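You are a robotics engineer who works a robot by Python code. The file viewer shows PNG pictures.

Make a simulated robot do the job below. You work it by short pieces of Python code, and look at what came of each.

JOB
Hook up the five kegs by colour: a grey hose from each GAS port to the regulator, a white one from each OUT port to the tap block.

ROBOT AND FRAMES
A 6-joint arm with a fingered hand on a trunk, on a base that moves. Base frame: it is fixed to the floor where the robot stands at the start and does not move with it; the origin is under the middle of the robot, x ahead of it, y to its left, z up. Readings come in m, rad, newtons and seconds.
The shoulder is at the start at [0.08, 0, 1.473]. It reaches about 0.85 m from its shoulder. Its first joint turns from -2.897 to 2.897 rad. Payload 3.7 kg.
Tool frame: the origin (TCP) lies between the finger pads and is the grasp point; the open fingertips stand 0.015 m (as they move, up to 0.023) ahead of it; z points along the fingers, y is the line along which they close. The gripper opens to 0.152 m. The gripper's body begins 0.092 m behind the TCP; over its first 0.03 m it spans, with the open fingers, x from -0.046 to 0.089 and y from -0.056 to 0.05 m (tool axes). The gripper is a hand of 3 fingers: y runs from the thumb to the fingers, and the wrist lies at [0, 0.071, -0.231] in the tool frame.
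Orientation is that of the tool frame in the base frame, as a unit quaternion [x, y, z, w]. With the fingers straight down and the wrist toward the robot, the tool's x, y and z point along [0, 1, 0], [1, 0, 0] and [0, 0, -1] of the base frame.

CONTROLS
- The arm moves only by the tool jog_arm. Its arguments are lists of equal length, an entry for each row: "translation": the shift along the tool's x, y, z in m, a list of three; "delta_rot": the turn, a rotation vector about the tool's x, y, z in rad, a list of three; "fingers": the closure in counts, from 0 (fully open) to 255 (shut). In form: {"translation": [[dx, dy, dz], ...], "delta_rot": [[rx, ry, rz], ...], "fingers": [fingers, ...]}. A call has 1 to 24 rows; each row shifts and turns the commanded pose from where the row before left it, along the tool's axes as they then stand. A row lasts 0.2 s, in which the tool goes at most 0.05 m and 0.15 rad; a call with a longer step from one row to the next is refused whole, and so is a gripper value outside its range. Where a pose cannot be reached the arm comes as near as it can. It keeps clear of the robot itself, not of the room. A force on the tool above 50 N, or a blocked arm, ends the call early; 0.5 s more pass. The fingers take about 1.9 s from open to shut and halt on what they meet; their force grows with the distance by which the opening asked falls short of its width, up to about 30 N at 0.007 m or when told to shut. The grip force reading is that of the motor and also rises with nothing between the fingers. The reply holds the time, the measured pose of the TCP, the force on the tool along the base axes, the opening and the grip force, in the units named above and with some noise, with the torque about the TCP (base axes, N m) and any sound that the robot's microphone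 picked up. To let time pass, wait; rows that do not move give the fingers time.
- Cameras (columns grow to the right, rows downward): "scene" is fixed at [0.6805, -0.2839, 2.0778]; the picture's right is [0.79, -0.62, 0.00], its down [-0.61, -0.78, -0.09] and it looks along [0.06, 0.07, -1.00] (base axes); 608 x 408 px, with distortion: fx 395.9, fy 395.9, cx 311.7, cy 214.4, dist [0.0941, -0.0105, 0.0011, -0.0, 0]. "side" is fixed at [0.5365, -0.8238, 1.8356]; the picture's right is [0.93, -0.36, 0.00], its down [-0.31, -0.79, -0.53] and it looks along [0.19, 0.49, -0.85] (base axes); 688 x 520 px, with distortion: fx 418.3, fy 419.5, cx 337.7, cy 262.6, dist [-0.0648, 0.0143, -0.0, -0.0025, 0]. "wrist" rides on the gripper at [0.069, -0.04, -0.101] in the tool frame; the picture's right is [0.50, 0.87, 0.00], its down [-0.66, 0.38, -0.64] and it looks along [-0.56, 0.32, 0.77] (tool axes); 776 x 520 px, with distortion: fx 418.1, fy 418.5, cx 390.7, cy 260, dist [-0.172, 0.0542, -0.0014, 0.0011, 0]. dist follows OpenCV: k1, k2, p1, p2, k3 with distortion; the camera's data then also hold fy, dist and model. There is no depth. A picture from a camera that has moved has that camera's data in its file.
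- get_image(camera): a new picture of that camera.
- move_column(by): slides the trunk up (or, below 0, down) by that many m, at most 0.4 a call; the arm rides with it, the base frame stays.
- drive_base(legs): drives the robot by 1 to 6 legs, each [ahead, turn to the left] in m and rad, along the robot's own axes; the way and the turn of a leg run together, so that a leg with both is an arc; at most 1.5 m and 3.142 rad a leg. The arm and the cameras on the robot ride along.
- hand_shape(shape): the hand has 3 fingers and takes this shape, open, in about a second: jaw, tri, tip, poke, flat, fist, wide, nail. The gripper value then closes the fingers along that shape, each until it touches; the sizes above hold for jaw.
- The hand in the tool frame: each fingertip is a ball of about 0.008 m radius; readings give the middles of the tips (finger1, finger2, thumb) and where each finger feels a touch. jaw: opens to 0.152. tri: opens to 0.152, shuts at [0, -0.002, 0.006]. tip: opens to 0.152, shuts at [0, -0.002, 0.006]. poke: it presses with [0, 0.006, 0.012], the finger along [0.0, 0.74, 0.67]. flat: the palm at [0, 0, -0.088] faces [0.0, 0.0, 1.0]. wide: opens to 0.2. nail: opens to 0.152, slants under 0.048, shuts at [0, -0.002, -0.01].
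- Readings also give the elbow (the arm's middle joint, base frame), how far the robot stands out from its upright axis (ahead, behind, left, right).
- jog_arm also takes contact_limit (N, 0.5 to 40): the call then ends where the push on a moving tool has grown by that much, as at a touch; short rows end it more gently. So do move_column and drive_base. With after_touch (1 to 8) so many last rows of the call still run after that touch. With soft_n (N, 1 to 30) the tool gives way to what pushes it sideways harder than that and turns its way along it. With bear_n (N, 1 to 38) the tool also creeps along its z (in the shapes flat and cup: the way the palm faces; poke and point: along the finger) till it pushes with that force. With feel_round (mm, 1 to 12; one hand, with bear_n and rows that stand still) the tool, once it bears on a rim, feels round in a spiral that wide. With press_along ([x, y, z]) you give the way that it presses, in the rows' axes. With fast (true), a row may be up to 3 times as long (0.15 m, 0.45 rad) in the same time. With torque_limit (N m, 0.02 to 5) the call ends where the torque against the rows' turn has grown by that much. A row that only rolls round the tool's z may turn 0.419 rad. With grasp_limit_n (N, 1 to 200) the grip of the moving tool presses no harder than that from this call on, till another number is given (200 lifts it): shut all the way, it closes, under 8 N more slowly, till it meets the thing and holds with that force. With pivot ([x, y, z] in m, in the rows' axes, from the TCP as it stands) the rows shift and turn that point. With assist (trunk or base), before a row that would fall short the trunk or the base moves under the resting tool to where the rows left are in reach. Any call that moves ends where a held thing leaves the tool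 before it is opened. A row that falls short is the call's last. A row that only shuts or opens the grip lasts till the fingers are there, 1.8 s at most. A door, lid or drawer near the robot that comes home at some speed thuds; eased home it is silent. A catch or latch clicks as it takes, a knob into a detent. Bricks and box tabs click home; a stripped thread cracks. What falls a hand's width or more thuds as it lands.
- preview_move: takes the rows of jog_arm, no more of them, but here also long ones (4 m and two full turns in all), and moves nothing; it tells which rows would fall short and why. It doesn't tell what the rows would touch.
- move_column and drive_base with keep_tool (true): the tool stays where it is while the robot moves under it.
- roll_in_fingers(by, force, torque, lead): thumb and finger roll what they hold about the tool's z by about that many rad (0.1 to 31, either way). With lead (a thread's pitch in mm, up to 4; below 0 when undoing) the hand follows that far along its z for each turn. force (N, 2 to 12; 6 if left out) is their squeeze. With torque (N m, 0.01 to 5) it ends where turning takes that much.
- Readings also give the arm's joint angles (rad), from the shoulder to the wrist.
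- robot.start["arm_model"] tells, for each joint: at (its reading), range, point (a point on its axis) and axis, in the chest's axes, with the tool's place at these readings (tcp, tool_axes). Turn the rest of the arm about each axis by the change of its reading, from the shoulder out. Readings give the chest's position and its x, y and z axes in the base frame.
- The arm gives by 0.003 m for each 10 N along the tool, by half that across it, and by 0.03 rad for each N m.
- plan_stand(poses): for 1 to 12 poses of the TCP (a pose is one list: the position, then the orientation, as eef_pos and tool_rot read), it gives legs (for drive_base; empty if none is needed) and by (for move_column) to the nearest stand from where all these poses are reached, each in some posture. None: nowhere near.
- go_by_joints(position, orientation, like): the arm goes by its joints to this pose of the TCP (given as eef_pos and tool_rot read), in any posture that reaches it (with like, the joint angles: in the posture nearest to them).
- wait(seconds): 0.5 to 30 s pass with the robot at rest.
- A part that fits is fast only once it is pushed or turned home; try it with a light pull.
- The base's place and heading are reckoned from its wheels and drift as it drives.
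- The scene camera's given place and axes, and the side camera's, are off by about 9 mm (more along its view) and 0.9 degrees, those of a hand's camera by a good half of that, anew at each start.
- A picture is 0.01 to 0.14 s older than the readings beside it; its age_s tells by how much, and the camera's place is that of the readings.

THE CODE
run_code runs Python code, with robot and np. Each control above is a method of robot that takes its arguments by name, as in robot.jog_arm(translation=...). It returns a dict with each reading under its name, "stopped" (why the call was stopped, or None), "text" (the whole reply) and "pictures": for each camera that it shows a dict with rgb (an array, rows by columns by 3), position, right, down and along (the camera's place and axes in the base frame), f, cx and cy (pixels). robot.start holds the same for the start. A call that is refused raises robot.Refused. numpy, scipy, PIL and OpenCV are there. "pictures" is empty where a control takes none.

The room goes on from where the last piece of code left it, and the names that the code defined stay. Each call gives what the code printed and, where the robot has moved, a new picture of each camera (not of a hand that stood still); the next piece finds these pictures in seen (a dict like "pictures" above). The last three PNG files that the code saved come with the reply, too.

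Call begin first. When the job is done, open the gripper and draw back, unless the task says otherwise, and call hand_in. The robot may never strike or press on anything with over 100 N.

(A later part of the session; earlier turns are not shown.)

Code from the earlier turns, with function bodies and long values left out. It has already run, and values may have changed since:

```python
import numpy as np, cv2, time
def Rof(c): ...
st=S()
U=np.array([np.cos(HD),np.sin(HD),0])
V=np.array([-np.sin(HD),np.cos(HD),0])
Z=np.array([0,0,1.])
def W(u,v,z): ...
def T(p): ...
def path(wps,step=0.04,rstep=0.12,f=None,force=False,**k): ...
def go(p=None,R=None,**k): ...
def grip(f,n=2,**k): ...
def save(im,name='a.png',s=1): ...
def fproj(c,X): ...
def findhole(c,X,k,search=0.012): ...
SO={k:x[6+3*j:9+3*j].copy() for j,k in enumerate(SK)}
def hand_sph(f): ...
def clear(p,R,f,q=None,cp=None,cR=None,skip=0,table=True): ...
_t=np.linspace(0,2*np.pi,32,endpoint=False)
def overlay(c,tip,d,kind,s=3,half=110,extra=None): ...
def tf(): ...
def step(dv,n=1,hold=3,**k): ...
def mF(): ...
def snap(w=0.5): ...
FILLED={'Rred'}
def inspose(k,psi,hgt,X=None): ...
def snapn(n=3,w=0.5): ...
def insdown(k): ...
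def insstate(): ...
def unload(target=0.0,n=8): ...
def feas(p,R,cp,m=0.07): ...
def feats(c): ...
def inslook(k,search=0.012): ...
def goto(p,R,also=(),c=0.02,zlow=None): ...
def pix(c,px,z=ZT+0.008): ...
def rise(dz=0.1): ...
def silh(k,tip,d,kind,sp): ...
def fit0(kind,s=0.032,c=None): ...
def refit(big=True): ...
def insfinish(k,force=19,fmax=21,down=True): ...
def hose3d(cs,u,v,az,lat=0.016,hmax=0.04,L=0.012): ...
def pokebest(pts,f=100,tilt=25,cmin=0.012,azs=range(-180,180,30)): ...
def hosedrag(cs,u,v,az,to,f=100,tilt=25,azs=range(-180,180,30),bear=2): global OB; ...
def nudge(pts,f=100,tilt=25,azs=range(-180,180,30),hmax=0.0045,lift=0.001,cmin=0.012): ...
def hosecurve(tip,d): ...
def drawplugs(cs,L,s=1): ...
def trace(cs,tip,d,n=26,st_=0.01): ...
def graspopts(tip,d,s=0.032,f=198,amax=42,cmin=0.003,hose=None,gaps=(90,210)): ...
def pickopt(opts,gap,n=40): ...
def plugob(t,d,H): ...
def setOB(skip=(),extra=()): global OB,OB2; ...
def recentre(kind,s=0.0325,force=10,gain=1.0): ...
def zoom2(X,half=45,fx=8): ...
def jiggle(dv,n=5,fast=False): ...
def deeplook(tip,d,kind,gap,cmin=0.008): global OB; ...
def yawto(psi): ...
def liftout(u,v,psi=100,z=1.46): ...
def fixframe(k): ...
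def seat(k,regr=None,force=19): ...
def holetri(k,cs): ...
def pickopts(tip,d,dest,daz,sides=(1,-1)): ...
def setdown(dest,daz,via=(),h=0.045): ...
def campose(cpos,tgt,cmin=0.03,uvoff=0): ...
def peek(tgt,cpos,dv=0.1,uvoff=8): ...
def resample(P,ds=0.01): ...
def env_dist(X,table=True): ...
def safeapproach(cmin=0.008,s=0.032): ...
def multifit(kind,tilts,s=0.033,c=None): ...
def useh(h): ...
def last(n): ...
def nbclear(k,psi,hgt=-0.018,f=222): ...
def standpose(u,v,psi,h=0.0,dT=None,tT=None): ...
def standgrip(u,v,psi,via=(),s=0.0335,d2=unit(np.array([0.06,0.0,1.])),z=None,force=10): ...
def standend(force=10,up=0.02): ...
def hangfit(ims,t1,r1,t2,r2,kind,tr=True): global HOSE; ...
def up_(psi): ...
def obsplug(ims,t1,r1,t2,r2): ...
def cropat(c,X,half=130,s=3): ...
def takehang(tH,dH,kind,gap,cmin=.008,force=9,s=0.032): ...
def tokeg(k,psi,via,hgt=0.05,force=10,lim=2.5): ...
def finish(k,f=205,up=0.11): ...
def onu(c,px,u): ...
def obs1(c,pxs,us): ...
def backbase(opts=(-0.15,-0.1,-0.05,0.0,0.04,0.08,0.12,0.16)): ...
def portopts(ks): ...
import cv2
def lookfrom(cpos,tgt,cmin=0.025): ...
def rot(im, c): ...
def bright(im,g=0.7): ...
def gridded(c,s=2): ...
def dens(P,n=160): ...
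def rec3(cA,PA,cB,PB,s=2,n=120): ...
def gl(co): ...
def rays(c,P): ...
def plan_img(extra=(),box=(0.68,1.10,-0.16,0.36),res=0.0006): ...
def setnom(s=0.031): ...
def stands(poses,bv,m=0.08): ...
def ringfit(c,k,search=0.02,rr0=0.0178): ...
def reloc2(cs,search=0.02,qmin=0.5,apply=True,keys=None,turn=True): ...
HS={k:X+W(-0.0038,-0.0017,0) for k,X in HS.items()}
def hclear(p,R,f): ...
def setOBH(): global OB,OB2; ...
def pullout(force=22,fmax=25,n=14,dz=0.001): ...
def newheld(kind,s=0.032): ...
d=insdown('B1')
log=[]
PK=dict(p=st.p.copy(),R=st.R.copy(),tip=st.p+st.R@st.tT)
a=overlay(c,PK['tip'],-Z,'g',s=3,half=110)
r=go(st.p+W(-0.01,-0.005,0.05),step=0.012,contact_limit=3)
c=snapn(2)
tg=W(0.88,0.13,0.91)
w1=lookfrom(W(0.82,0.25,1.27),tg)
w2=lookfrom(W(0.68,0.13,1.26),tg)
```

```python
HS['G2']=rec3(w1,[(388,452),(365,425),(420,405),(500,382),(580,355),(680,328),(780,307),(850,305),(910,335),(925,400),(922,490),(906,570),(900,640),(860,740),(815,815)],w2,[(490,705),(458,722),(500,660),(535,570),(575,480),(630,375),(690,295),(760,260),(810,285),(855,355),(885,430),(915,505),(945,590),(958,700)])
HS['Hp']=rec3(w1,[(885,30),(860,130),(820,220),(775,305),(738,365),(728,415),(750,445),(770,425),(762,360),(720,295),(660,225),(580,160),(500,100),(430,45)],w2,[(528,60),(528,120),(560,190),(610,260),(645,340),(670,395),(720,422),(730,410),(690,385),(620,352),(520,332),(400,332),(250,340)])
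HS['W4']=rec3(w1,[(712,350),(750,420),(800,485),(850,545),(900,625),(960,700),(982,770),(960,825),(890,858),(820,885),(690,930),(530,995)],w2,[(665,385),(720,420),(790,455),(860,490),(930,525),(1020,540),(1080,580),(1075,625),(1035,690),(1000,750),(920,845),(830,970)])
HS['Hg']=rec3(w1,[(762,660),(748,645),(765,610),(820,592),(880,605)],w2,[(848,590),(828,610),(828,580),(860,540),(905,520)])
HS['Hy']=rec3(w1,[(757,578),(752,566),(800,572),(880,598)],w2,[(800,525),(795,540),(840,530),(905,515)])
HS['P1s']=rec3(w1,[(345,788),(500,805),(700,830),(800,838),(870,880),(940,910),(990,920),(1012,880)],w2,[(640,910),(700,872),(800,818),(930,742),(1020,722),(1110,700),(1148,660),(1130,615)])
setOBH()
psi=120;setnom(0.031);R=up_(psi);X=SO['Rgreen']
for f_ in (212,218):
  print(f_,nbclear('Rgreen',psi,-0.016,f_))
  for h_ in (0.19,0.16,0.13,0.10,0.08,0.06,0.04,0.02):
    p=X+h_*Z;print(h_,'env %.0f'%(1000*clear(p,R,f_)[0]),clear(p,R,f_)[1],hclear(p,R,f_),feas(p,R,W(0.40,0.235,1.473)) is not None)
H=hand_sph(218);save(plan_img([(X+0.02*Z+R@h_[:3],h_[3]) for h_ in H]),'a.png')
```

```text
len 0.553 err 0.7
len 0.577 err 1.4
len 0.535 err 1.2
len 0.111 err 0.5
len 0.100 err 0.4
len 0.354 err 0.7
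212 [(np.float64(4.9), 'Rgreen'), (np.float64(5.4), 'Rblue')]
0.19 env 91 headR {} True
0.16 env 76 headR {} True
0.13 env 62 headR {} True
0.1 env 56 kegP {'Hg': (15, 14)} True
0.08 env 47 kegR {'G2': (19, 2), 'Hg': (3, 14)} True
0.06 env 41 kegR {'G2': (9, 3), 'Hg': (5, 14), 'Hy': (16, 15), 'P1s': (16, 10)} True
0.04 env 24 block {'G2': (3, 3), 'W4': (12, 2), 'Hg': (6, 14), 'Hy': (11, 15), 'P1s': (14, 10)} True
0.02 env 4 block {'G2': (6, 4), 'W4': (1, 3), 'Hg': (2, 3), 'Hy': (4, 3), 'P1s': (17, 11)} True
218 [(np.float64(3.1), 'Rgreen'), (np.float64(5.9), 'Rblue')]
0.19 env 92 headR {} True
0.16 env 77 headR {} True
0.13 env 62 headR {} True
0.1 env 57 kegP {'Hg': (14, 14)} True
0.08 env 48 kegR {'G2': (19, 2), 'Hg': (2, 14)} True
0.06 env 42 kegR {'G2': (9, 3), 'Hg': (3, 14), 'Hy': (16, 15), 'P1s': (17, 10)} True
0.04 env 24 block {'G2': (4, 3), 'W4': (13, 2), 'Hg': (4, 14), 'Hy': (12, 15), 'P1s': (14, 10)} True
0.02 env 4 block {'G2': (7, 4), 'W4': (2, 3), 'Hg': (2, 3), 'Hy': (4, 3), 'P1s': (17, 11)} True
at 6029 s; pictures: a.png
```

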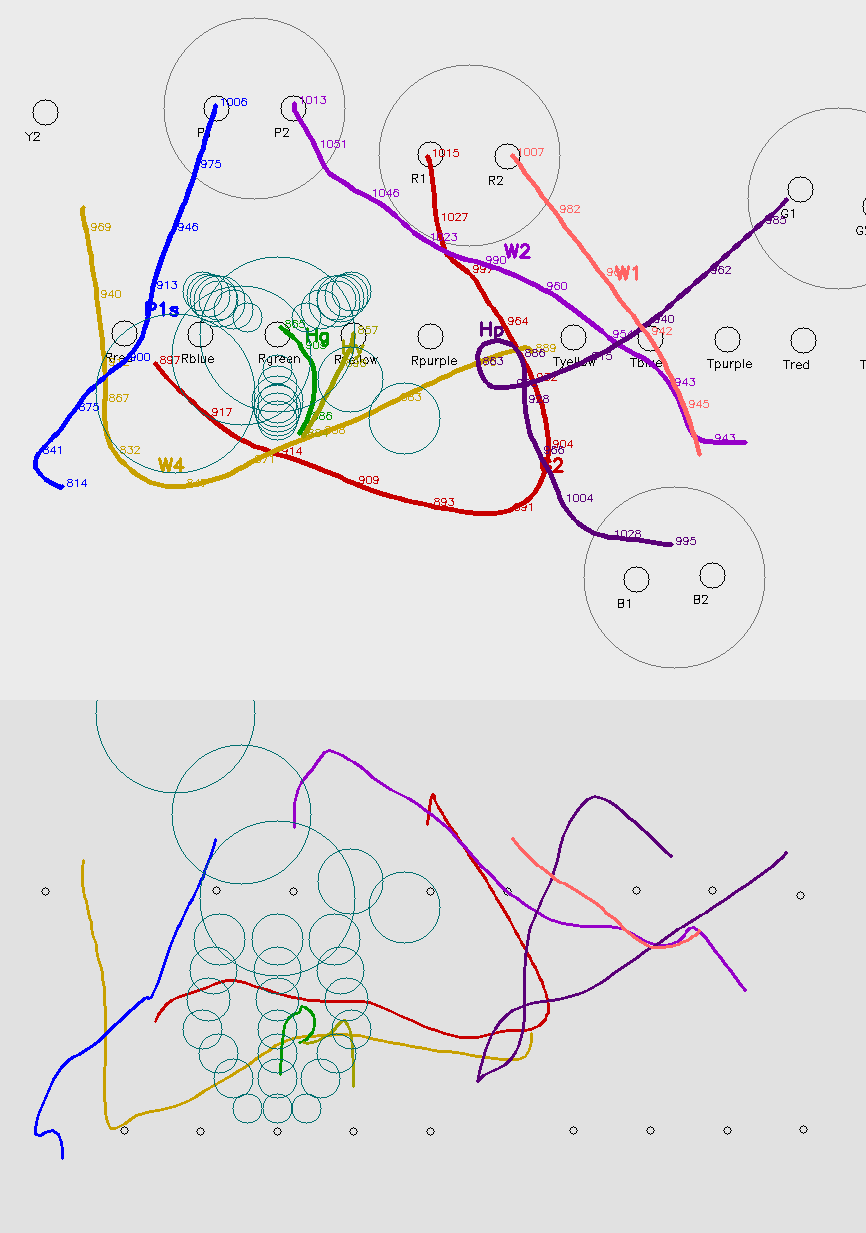

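```python
grip(210,3,grasp_limit_n=200)
R=up_(120);X=SO['Rgreen']
goto(X+0.17*Z+W(0.003,0,0),R,also=[(X+0.08*Z,R),(X+0.01*Z,R),(SO['Rpurple']+0.01*Z,up_(112)),(SO['Rpurple']+0.09*Z,up_(112))],c=0.012)
c=snapn(2);print(T(st.p),T(st.cp),st.q.round(2))
reloc2([c],search=0.012,turn=False,qmin=0.4)
r=go(X+0.105*Z+W(0.003,0,0),R,step=0.012,contact_limit=3);c=snapn(2)
Y,q=ringfit(c,'Rgreen',0.008);print(r['stopped'],(T(Y-X)*1000).round(1),q)
```

```text
stand -> [0.357 0.238 1.472]
[0.9023 0.1926 1.0019] [0.357  0.2369 1.4725] [-0.01  0.43  1.5  -0.6  -1.55 -2.16]
reloc n 3 of 3 shift [2.1 0.5 0. ] turn -0.00 deg res 0.7
   [('Rblue', [-0.3, -0.7]), ('Rgreen', [-0.3, -0.3]), ('Ryellow', [0.5, 0.9])]
None [-0.8  0.4  0. ] 0.5567388
at 6043 s; pictures: scene, wrist, side
```

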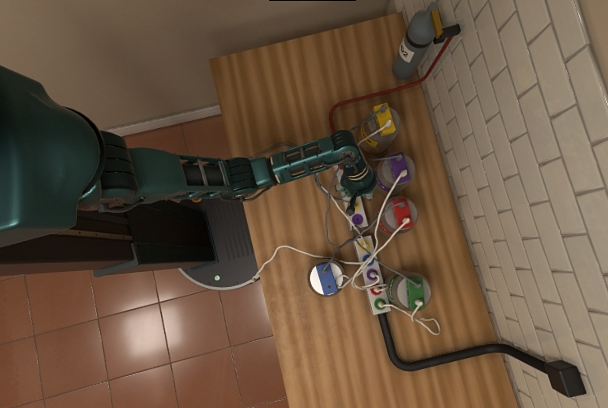

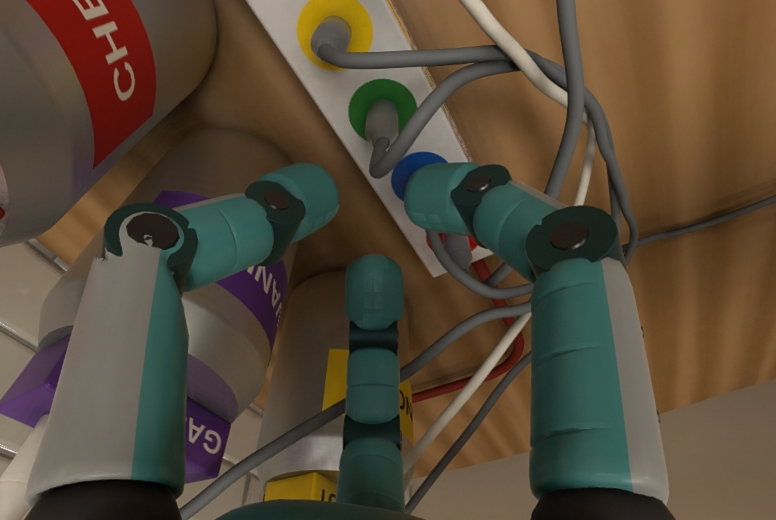

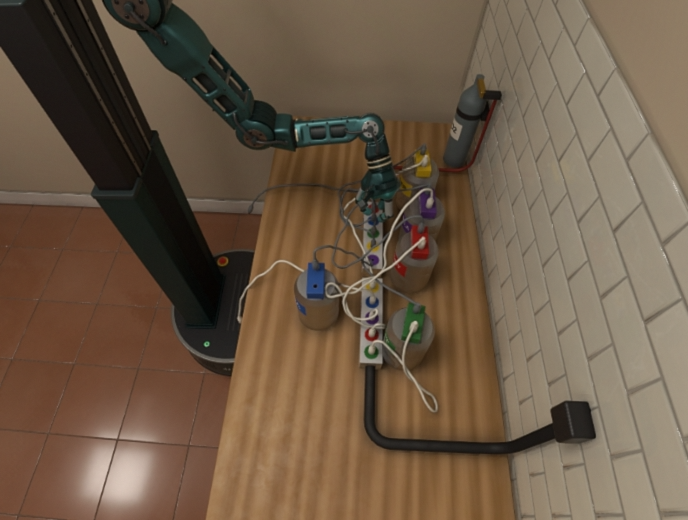

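```python
r=path([(Y+0.075*Z+W(0.002,0,0),R),(Y+0.045*Z+W(0.001,0,0),R)],step=0.006,contact_limit=3)
c=snapn(2);print(r['stopped'],T(st.p-Y)*1000,mF(),st.r.get('touch'))
Y2,q=ringfit(c,'Rgreen',0.006);print((T(Y2-X)*1000).round(1),q)
feats(c);save(overlay(c,Y2-0.016*Z,-Z,'g',s=3,half=130,extra=[Y2+0.0178*(np.cos(_t[:,None])*U+np.sin(_t[:,None])*V)]),'a.png')
```

```text
None [ 2.2633 -1.1233 45.685 ] [-0.0445 -0.0965  0.05  ] None
[-0.4  0.4  0. ] 0.29472813
at 6046 s; pictures: scene, wrist, side, a.png
```

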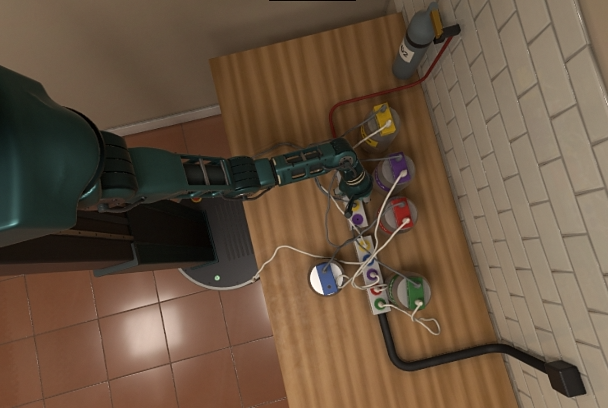

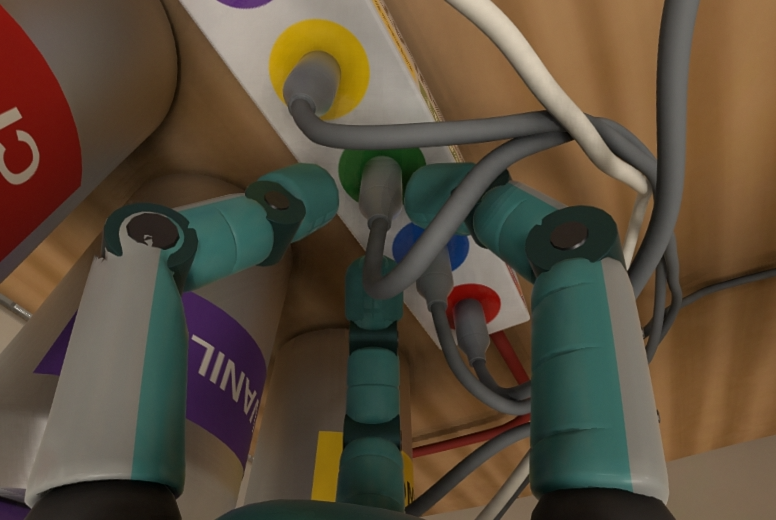

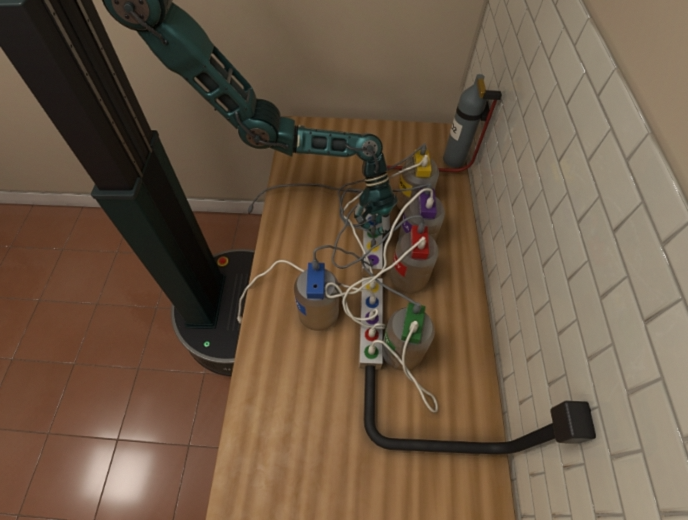

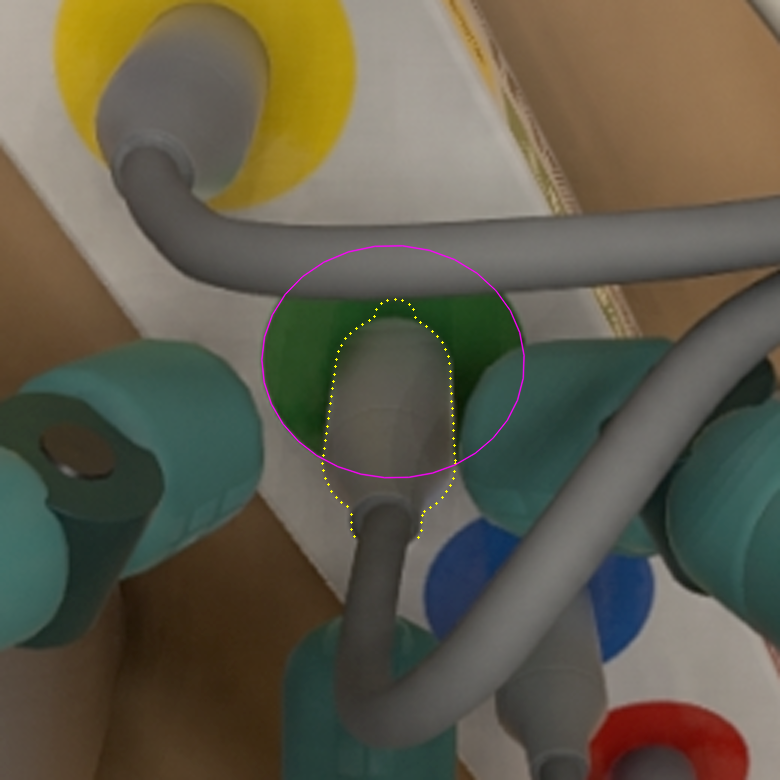

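```python
st.Y=Y2.copy();st.Yk='Rgreen'
grip(215,2)
r=path([(Y2+0.030*Z-R@np.array([0,-0.0005,0]),R),(Y2+0.020*Z-R@np.array([0,-0.0005,0]),R)],step=0.005,contact_limit=3)
c=snapn(2);print(r['stopped'],T(st.p-Y2)*1000,mF(),st.r.get('touch'))
if not r['stopped']:
    st.F0=mF()
    grip(255,4,grasp_limit_n=5);snap();tf();print(mF()-st.F0)
    t_=st.r.get('touch')
    if t_ and all(t_):
        out=pullout();print(out)
c=snapn(2);feats(c);save(overlay(c,Y2-0.016*Z,-Z,'g',s=3,half=130),'a.png')
```

```text
None [-1.5415 -0.1363 21.4098] [-0.0292  0.4579 -0.13  ] None
  f 255 r [13.8 15.2 13. ] z [5.5 5.4 7.1] open 0.01 gf 5.5 touch [[0.0059, 0.0048, 0.0058], [-0.0084, 0.0036, 0.0054], [-0.0014, -0.0071, 0.0058]] F [ 0.5 -0.7 -0.1]
[ 0.4804 -1.1983  0.01  ]
  f 255 r [11.5 13.7 12.4] z [5.1 6.2 5.7] open 0.01 gf 22.2 touch [[0.0049, 0.0052, 0.0047], [-0.0087, 0.0038, 0.0056], [-0.0003, -0.0065, 0.0065]] F [ 0.4 -0.7  0. ]
-0.6:-0.3(1) -0.5:-2.5(1) -0.3:-5.2(1) 0.4:-7.4(1) 2.8:-7.4(1) 3.3:-7.5(1) 4.0:-9.9(1) 7.6:-2.6(1) | heard 
  f 255 r [11.5 13.7 12.4] z [5.1 6.2 5.7] open 0.0101 gf 22.0 touch [[0.0052, 0.0048, 0.0052], [-0.0078, 0.0038, 0.0058], [-0.0013, -0.0064, 0.006]] F [ 0.9 -0.6 -1.3]
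True
at 6063 s; pictures: scene, wrist, side, a.png
```

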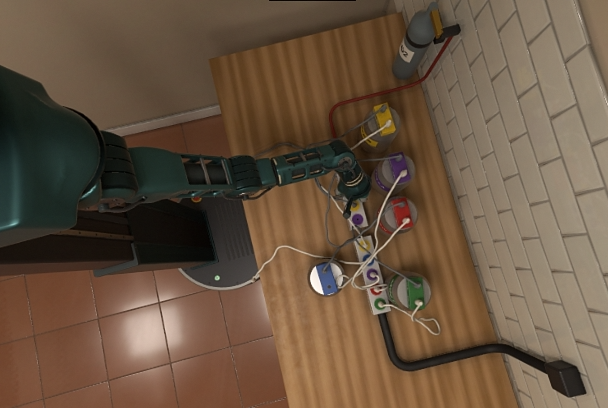

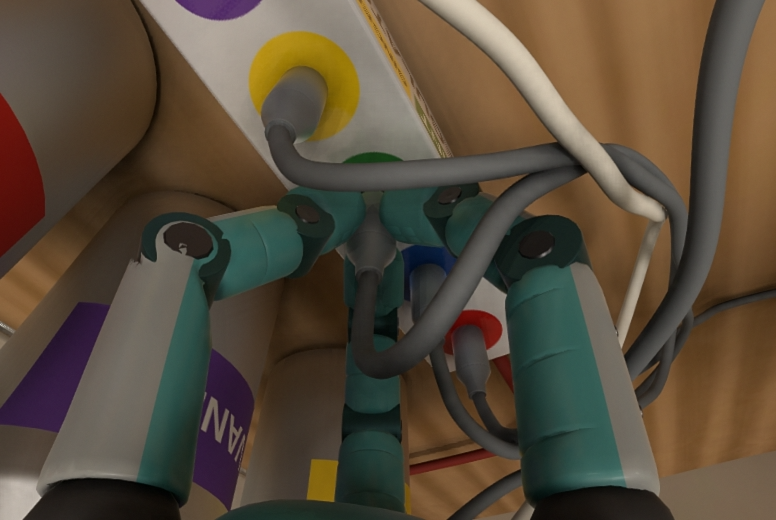

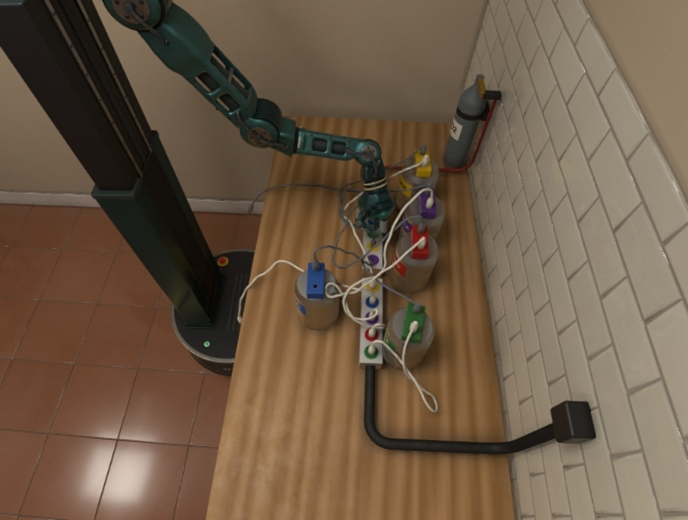

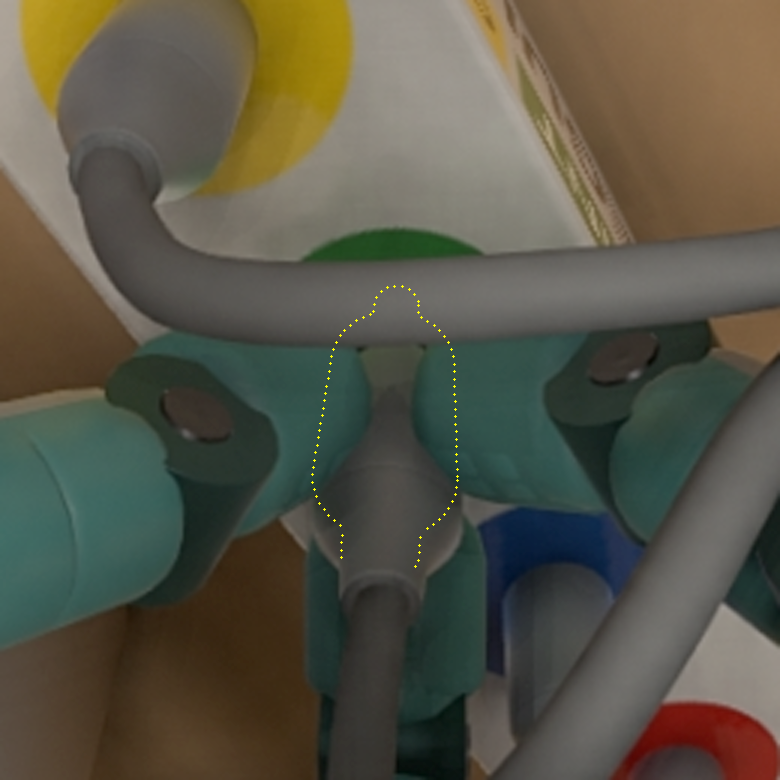

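```python
FILLED.discard('Rgreen')
grip(255,4,grasp_limit_n=10);snap();tf()
r=go(st.p+0.03*Z,step=0.005,contact_limit=4.5);print(r['stopped'])
r=go(SO['Rgreen']+0.122*Z+W(0.002,0,0),step=0.01,contact_limit=3);print(r['stopped'])
c=newheld('g');tf();print(st.dT,st.tT)
feats(c);save(overlay(c,c['p']+c['R']@st.tT,c['R']@st.dT,'g',s=3,half=110),'a.png')
```

```text
f 255 r [12.9 13.7 12.4] z [6.1 6.2 5.7] open 0.0106 gf 9.8 touch [[0.0052, 0.005, 0.006], [-0.0082, 0.0043, 0.0061], [-0.0012, -0.007, 0.0064]] F [ 0.4 -0.4  0.2]
  >> heard: pop
None
None
reheld: sc 55.4 rms 0.46 n 103 pin 18 centre -0.7 0.3 tilt -0.7 -0.2 s 31.6 moved [-0. -0.  0.]
  f 255 r [12.5 13.7 12.4] z [6.3 6.2 5.7] open 0.011 gf 9.9 touch [[0.0041, 0.0049, 0.0054], [-0.0077, 0.0036, 0.0052], [-0.0011, -0.0073, 0.0066]] F [ 0.3 -0.  -0.6]
[-0.0118 -0.0032  0.9999] [-0.0011  0.0002  0.0366]
at 6070 s; pictures: scene, wrist, side, a.png
```

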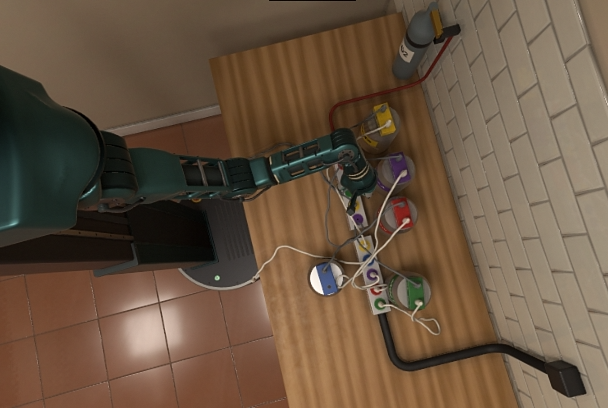

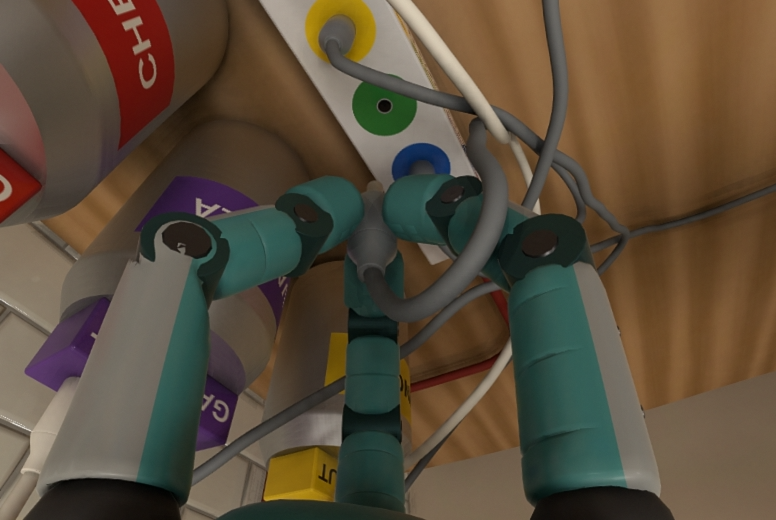

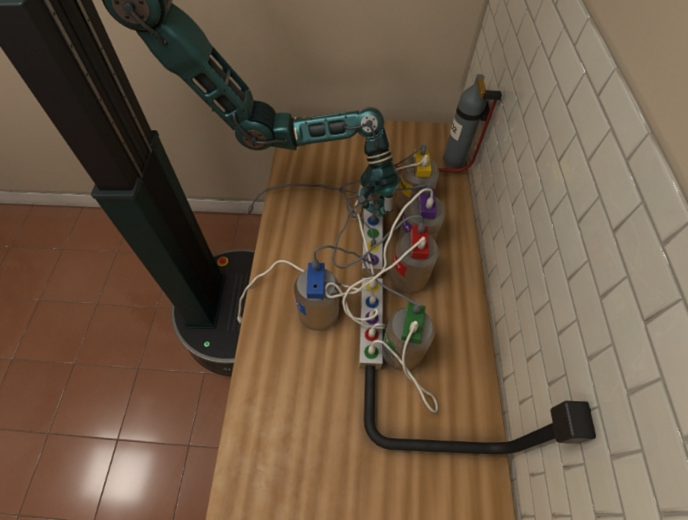

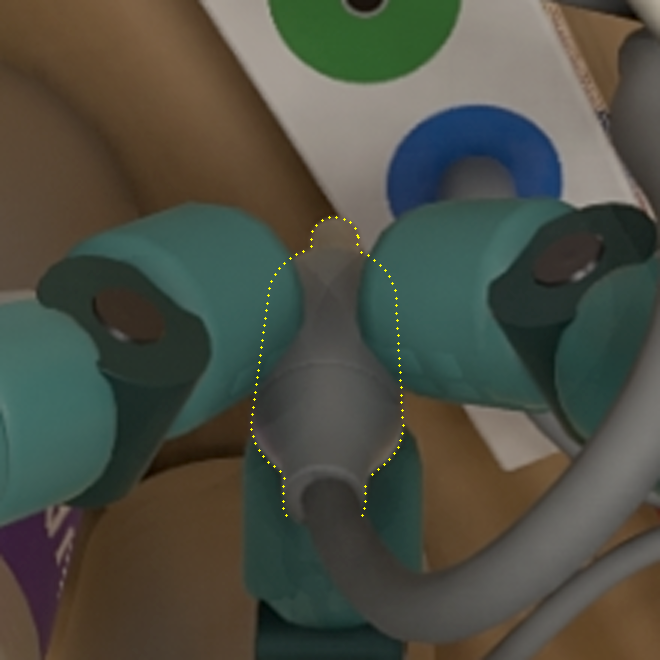

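```python
psi=112
Fa=mF()
r=path([(SO['Ryellow']+0.122*Z+W(0.003,0,0),up_(116)),(SO['Rpurple']+0.120*Z+W(0.002,0.004,0),up_(psi))],step=0.01,contact_limit=2.5)
c=snapn(2);print(r['stopped'],mF()-Fa,st.q.round(2));h=refit()
if not r['stopped']:
    p,R=inspose('Rpurple',psi,0.045);r=go(p+W(0.001,0.003,0),R,step=0.008,contact_limit=2.5);c=snapn(2);print(r['stopped'],mF()-Fa);h=refit()
st.Yk=None;save(inslook('Rpurple'),'a.png')
```

```text
None [-0.2292  1.0038 -0.11  ] [ 0.18  0.45  1.26 -0.6  -1.36 -2.09]
reheld: sc 54.0 rms 0.49 n 102 pin 21 centre -1.6 0.8 tilt 0.7 -0.3 s 32.3 moved [-0.  0.  0.]
None [-0.0943  0.5055  0.64  ]
reheld: sc 49.4 rms 0.43 n 99 pin 17 centre -1.6 0.8 tilt 0.2 -0.2 s 32.1 moved [ 0. -0. -0.]
hole q 0.17 off nominal [ 7.7 -4.6  0. ] tip-hole [-5.9  7.6 45.4]
at 6078 s; pictures: scene, wrist, side, a.png
```

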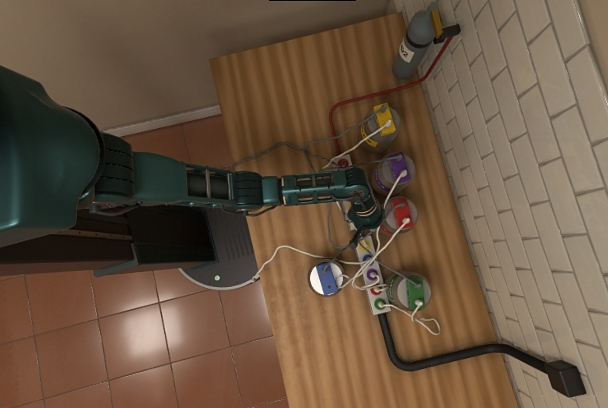

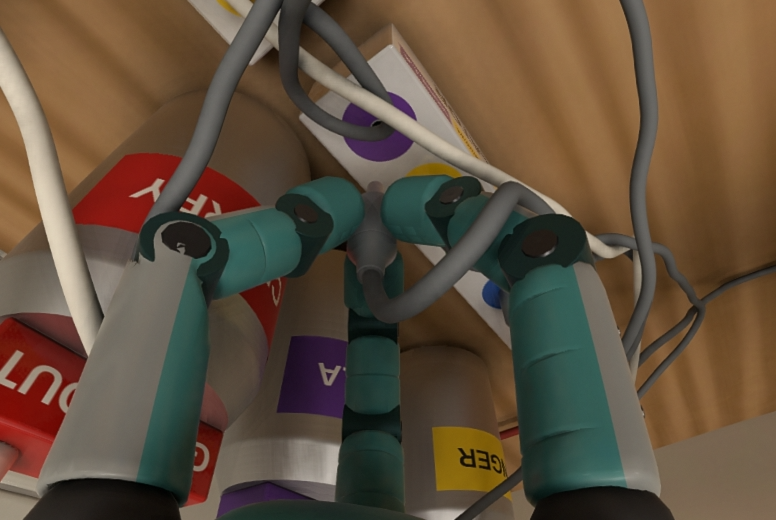

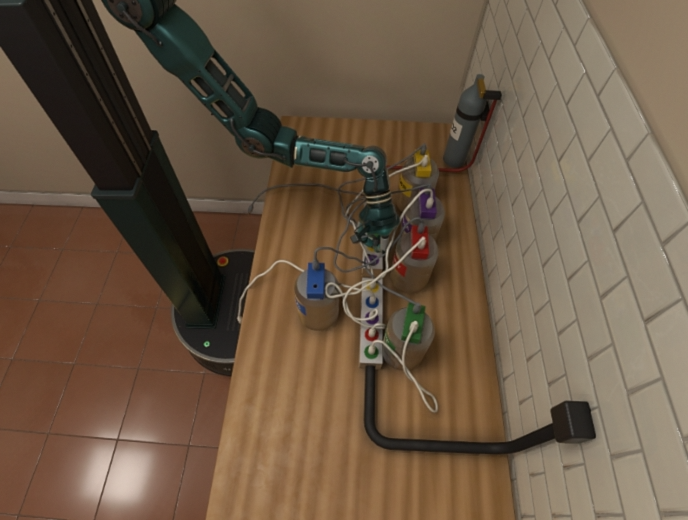

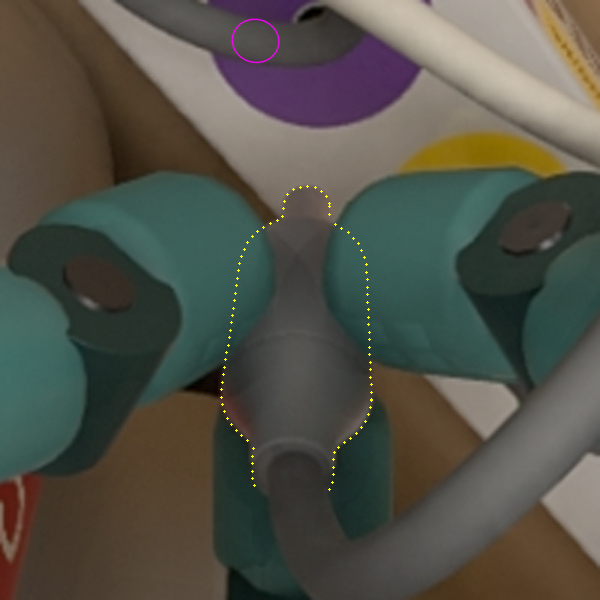

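```python
c=snapn(2);Yr,q=ringfit(c,'Rpurple',0.005);print((T(Yr-SO['Rpurple'])*1000).round(1),q)
cA=c
r=go(st.p+W(-0.012,0.014,0.025),step=0.008,contact_limit=2.5);cB=snapn(2);print(r['stopped'])
def drawH(c,keys=('Hp','W4','G2'),box=(180,0,580,260),s=3):
    x0,y0,x1,y1=box;im=cv2.resize(bright(c['rgb'][y0:y1,x0:x1]),None,fx=s,fy=s,interpolation=cv2.INTER_CUBIC)
    for k in keys:
        for X in HS[k]:
            Yc=(X-c['position'])@Rof(c)
            if Yc[2]<0.03 or np.hypot(Yc[0],Yc[1])>1.1*Yc[2]: continue
            uv=(np.ravel(fproj(c,X))-[x0,y0]+.5)*s;cv2.circle(im,(int(uv[0]),int(uv[1])),2,{'Hp':(255,0,255),'W4':(0,0,255)}.get(k,(255,0,0)),-1)
    return im
save(drawH(cA),'a.png');save(drawH(cB),'b.png')
```

```text
[-2.2 -0.6  0. ] 0.5266109
None
at 6081 s; pictures: scene, wrist, side, a.png, b.png
```

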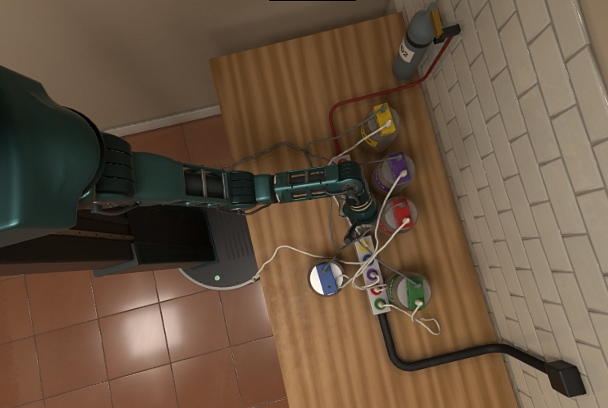

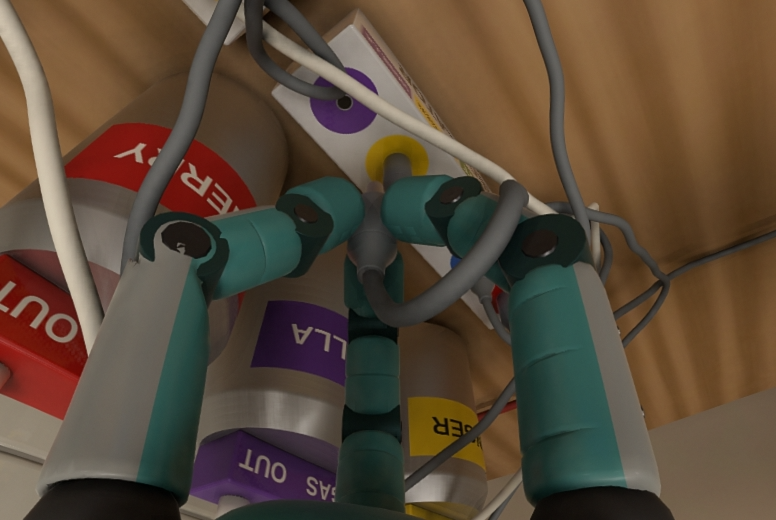

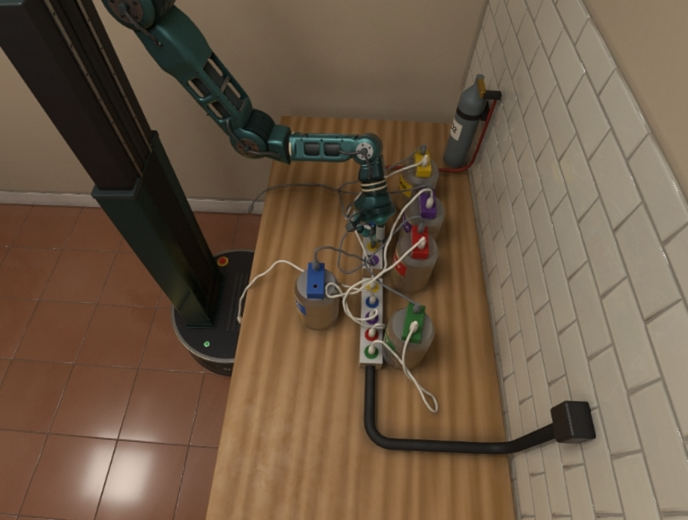

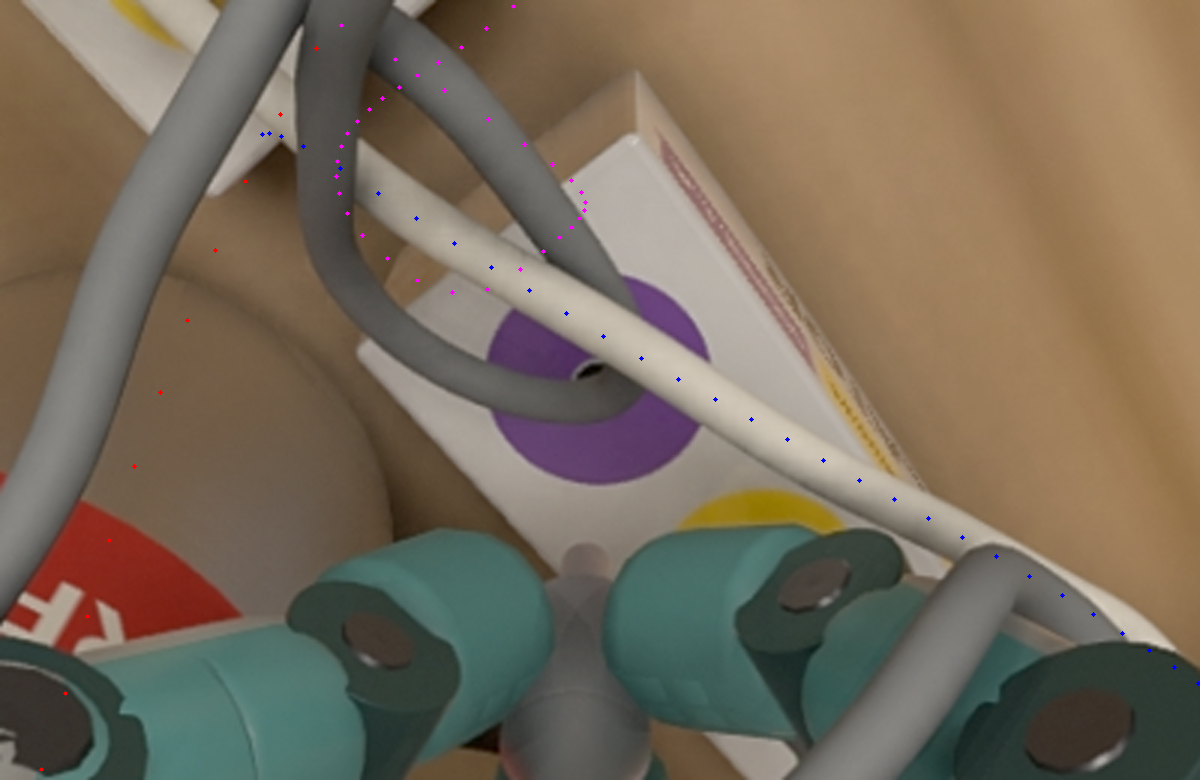

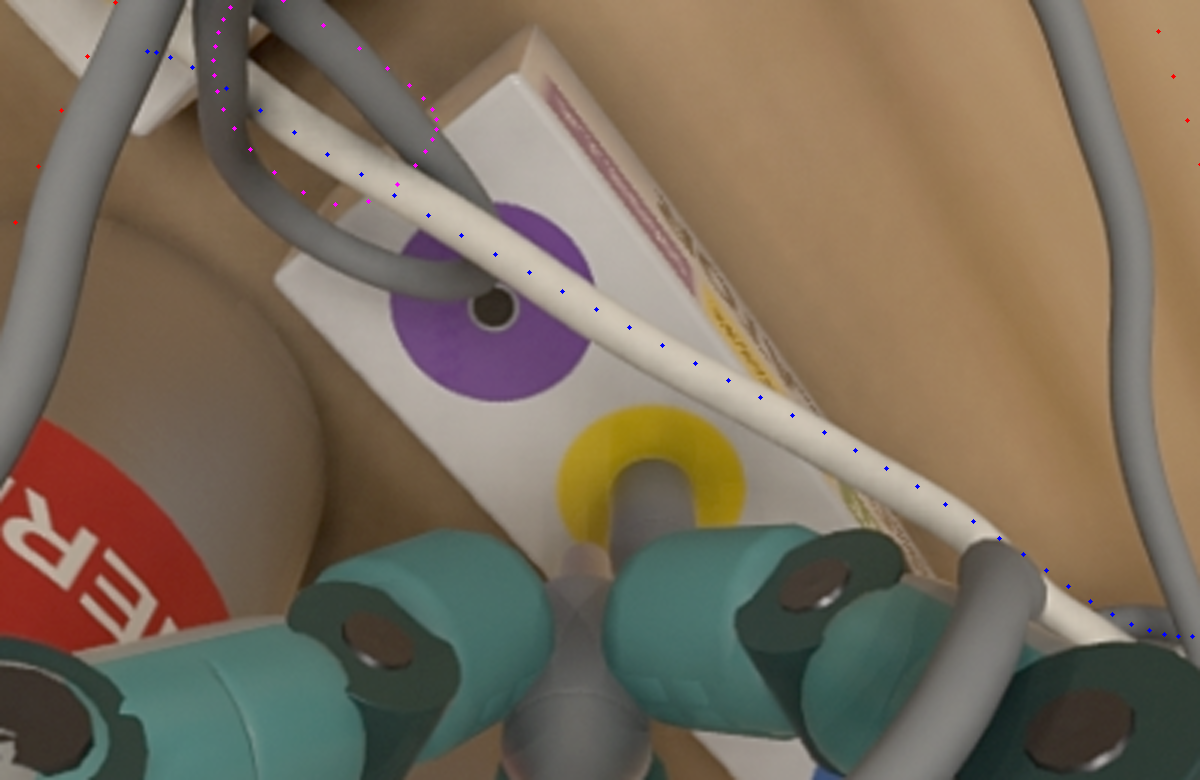

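```python
Yh,q,uv=findhole(cB,SO['Rpurple'],'Rpurple',0.005);Yr2,q2=ringfit(cB,'Rpurple',0.005)
print((T(Yh-SO['Rpurple'])*1000).round(1),q,(T(Yr2-SO['Rpurple'])*1000).round(1),q2)
st.Y=(Yr+Yr2+Yh)/3 if np.linalg.norm(Yh-Yr2)<0.002 else (Yr+Yr2)/2;st.Yk='Rpurple'
p,R=inspose('Rpurple',psi,0.04,st.Y);p1,_=inspose('Rpurple',psi,0.012,st.Y)
r=path([(p+W(0.003,0.006,0),R),(p1+W(0.003,0.006,0),R),(p1,R)],step=0.006,contact_limit=2.5);c=snapn(2);print(r['stopped'],mF()-Fa);h=refit()
Yr3,q3=ringfit(c,'Rpurple',0.004);print((T(Yr3-st.Y)*1000).round(1),q3,'tip-hole',(T(st.p+st.R@st.tT-st.Y)*1000).round(1))
feats(c);t=_t[:,None];save(overlay(c,c['p']+c['R']@st.tT,c['R']@st.dT,'g',s=3,half=130,extra=[st.Y+r_*(np.cos(t)*U+np.sin(t)*V) for r_ in (0.0037,0.0178)]),'a.png')
```

```text
[-1.8  0.4  0. ] 0.338954 [-1.8  0.6  0. ] 0.57902807
None [-0.2596  1.5378  1.54  ]
reheld: sc 55.6 rms 0.50 n 90 pin 16 centre -1.6 0.8 tilt 0.5 -0.1 s 32.1 moved [-0.1 -0.   0. ]
[-0.1  0.3  0. ] 0.14367783 tip-hole [ 0.2 -0.1 12. ]
at 6086 s; pictures: scene, wrist, side, a.png
```

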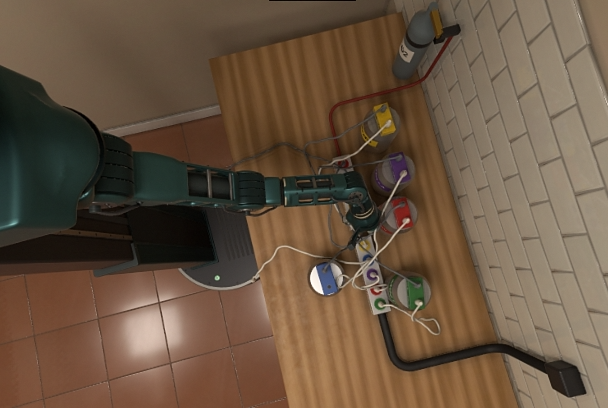

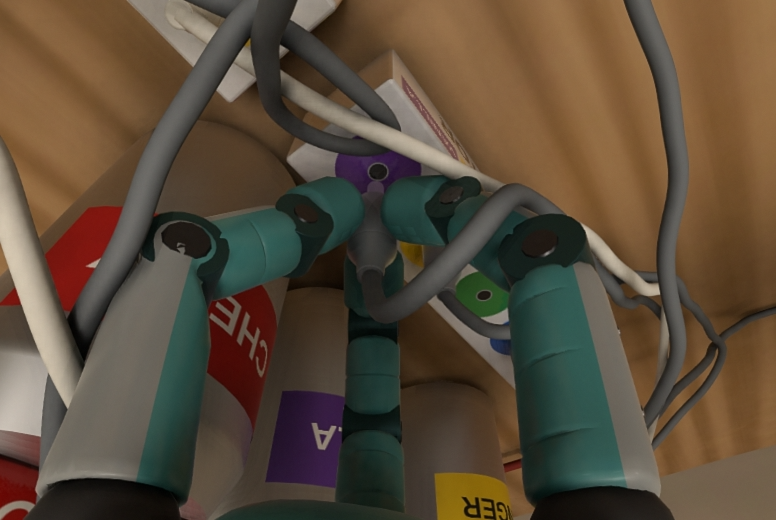

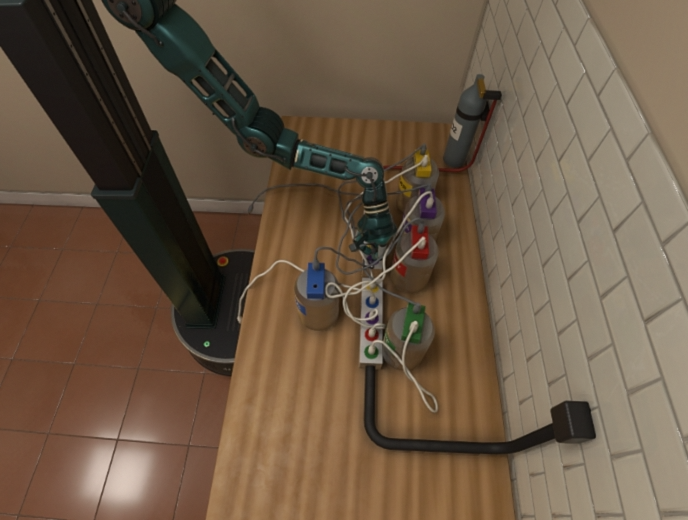

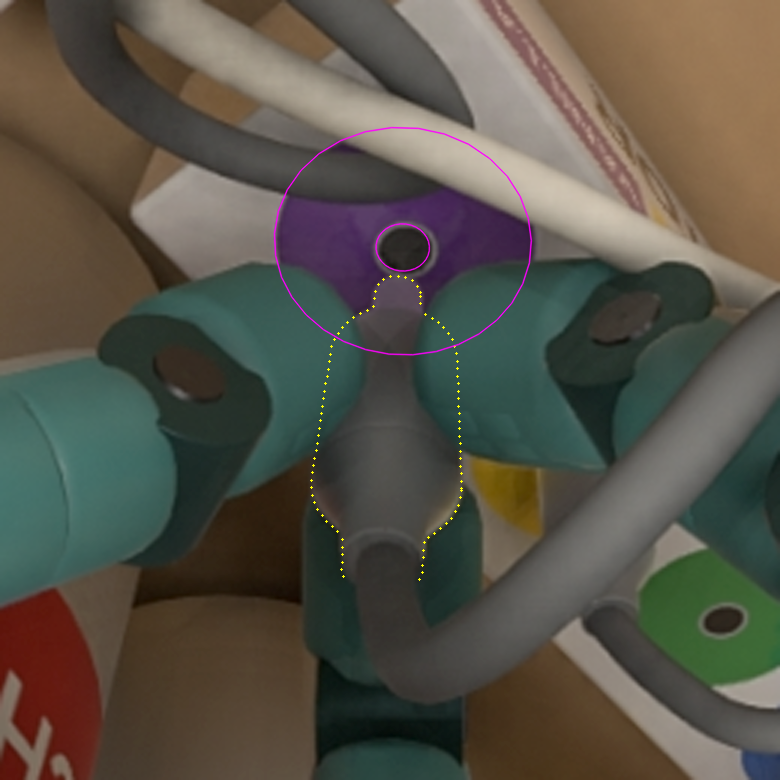

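```python
save(inslook('Rpurple',0.003),'a.png')
ok=seat('Rpurple');print('seated',ok)
c=snapn(2);feats(c);save(overlay(c,st.Y-0.016*Z,-Z,'g',s=3,half=130),'b.png')
```

```text
hole q 0.61 off nominal [-2.   0.8  0. ] tip-hole [ 0.3 -0.8 12. ]
left [-0.3  0.5 -1.3]
STOPPED: stopped in row 9: the force on the tool changed by as much as was asked; th
tip-hole [-0.4  0.6 -6.3] F [-0.3  0.1 -1.1] touch [[4.9, 5.0, 4.4], [-7.7, 4.6, 5.7], [-1.4, -6.7, 5.9]]
7.3:1(1) 8.9:4(1) 10.1:3(1)
tip-hole [ 0.9  0.2 -9.6] F [-0.2  0.2  2.2] touch [[4.7, 4.6, 5.3], [-8.5, 4.1, 6.2], [-0.8, -7.7, 6.4]]
  unload depth 9.9 F [-0.6 -0.3 -0.3]
tip-hole [  1.3  -1.  -10.5] F [ 0.9 -1.2 -1.6] touch [[8.3, 5.1, 5.7], [-5.3, 4.4, 7.1], [1.9, -8.8, 6.3]]
  >> heard: snap
10.0:1(2) 10.3:3(1) 13.0:4(0) 12.1:6(1) 12.4:9(1) 13.1:10(1) 13.6:10(1) 16.1:13(1) 14.7:14(1) 18.7:10(0) 19.1:13(0) 19.8:15(1)
tip-hole [  2.6  -0.9 -20.1] F [-0.7  0.5 15.2] touch [[7.9, 4.5, 5.9], [-3.6, 4.2, 6.3], [2.4, -7.3, 6.3]]
seated True
at 6113 s; pictures: scene, wrist, side, a.png, b.png
```

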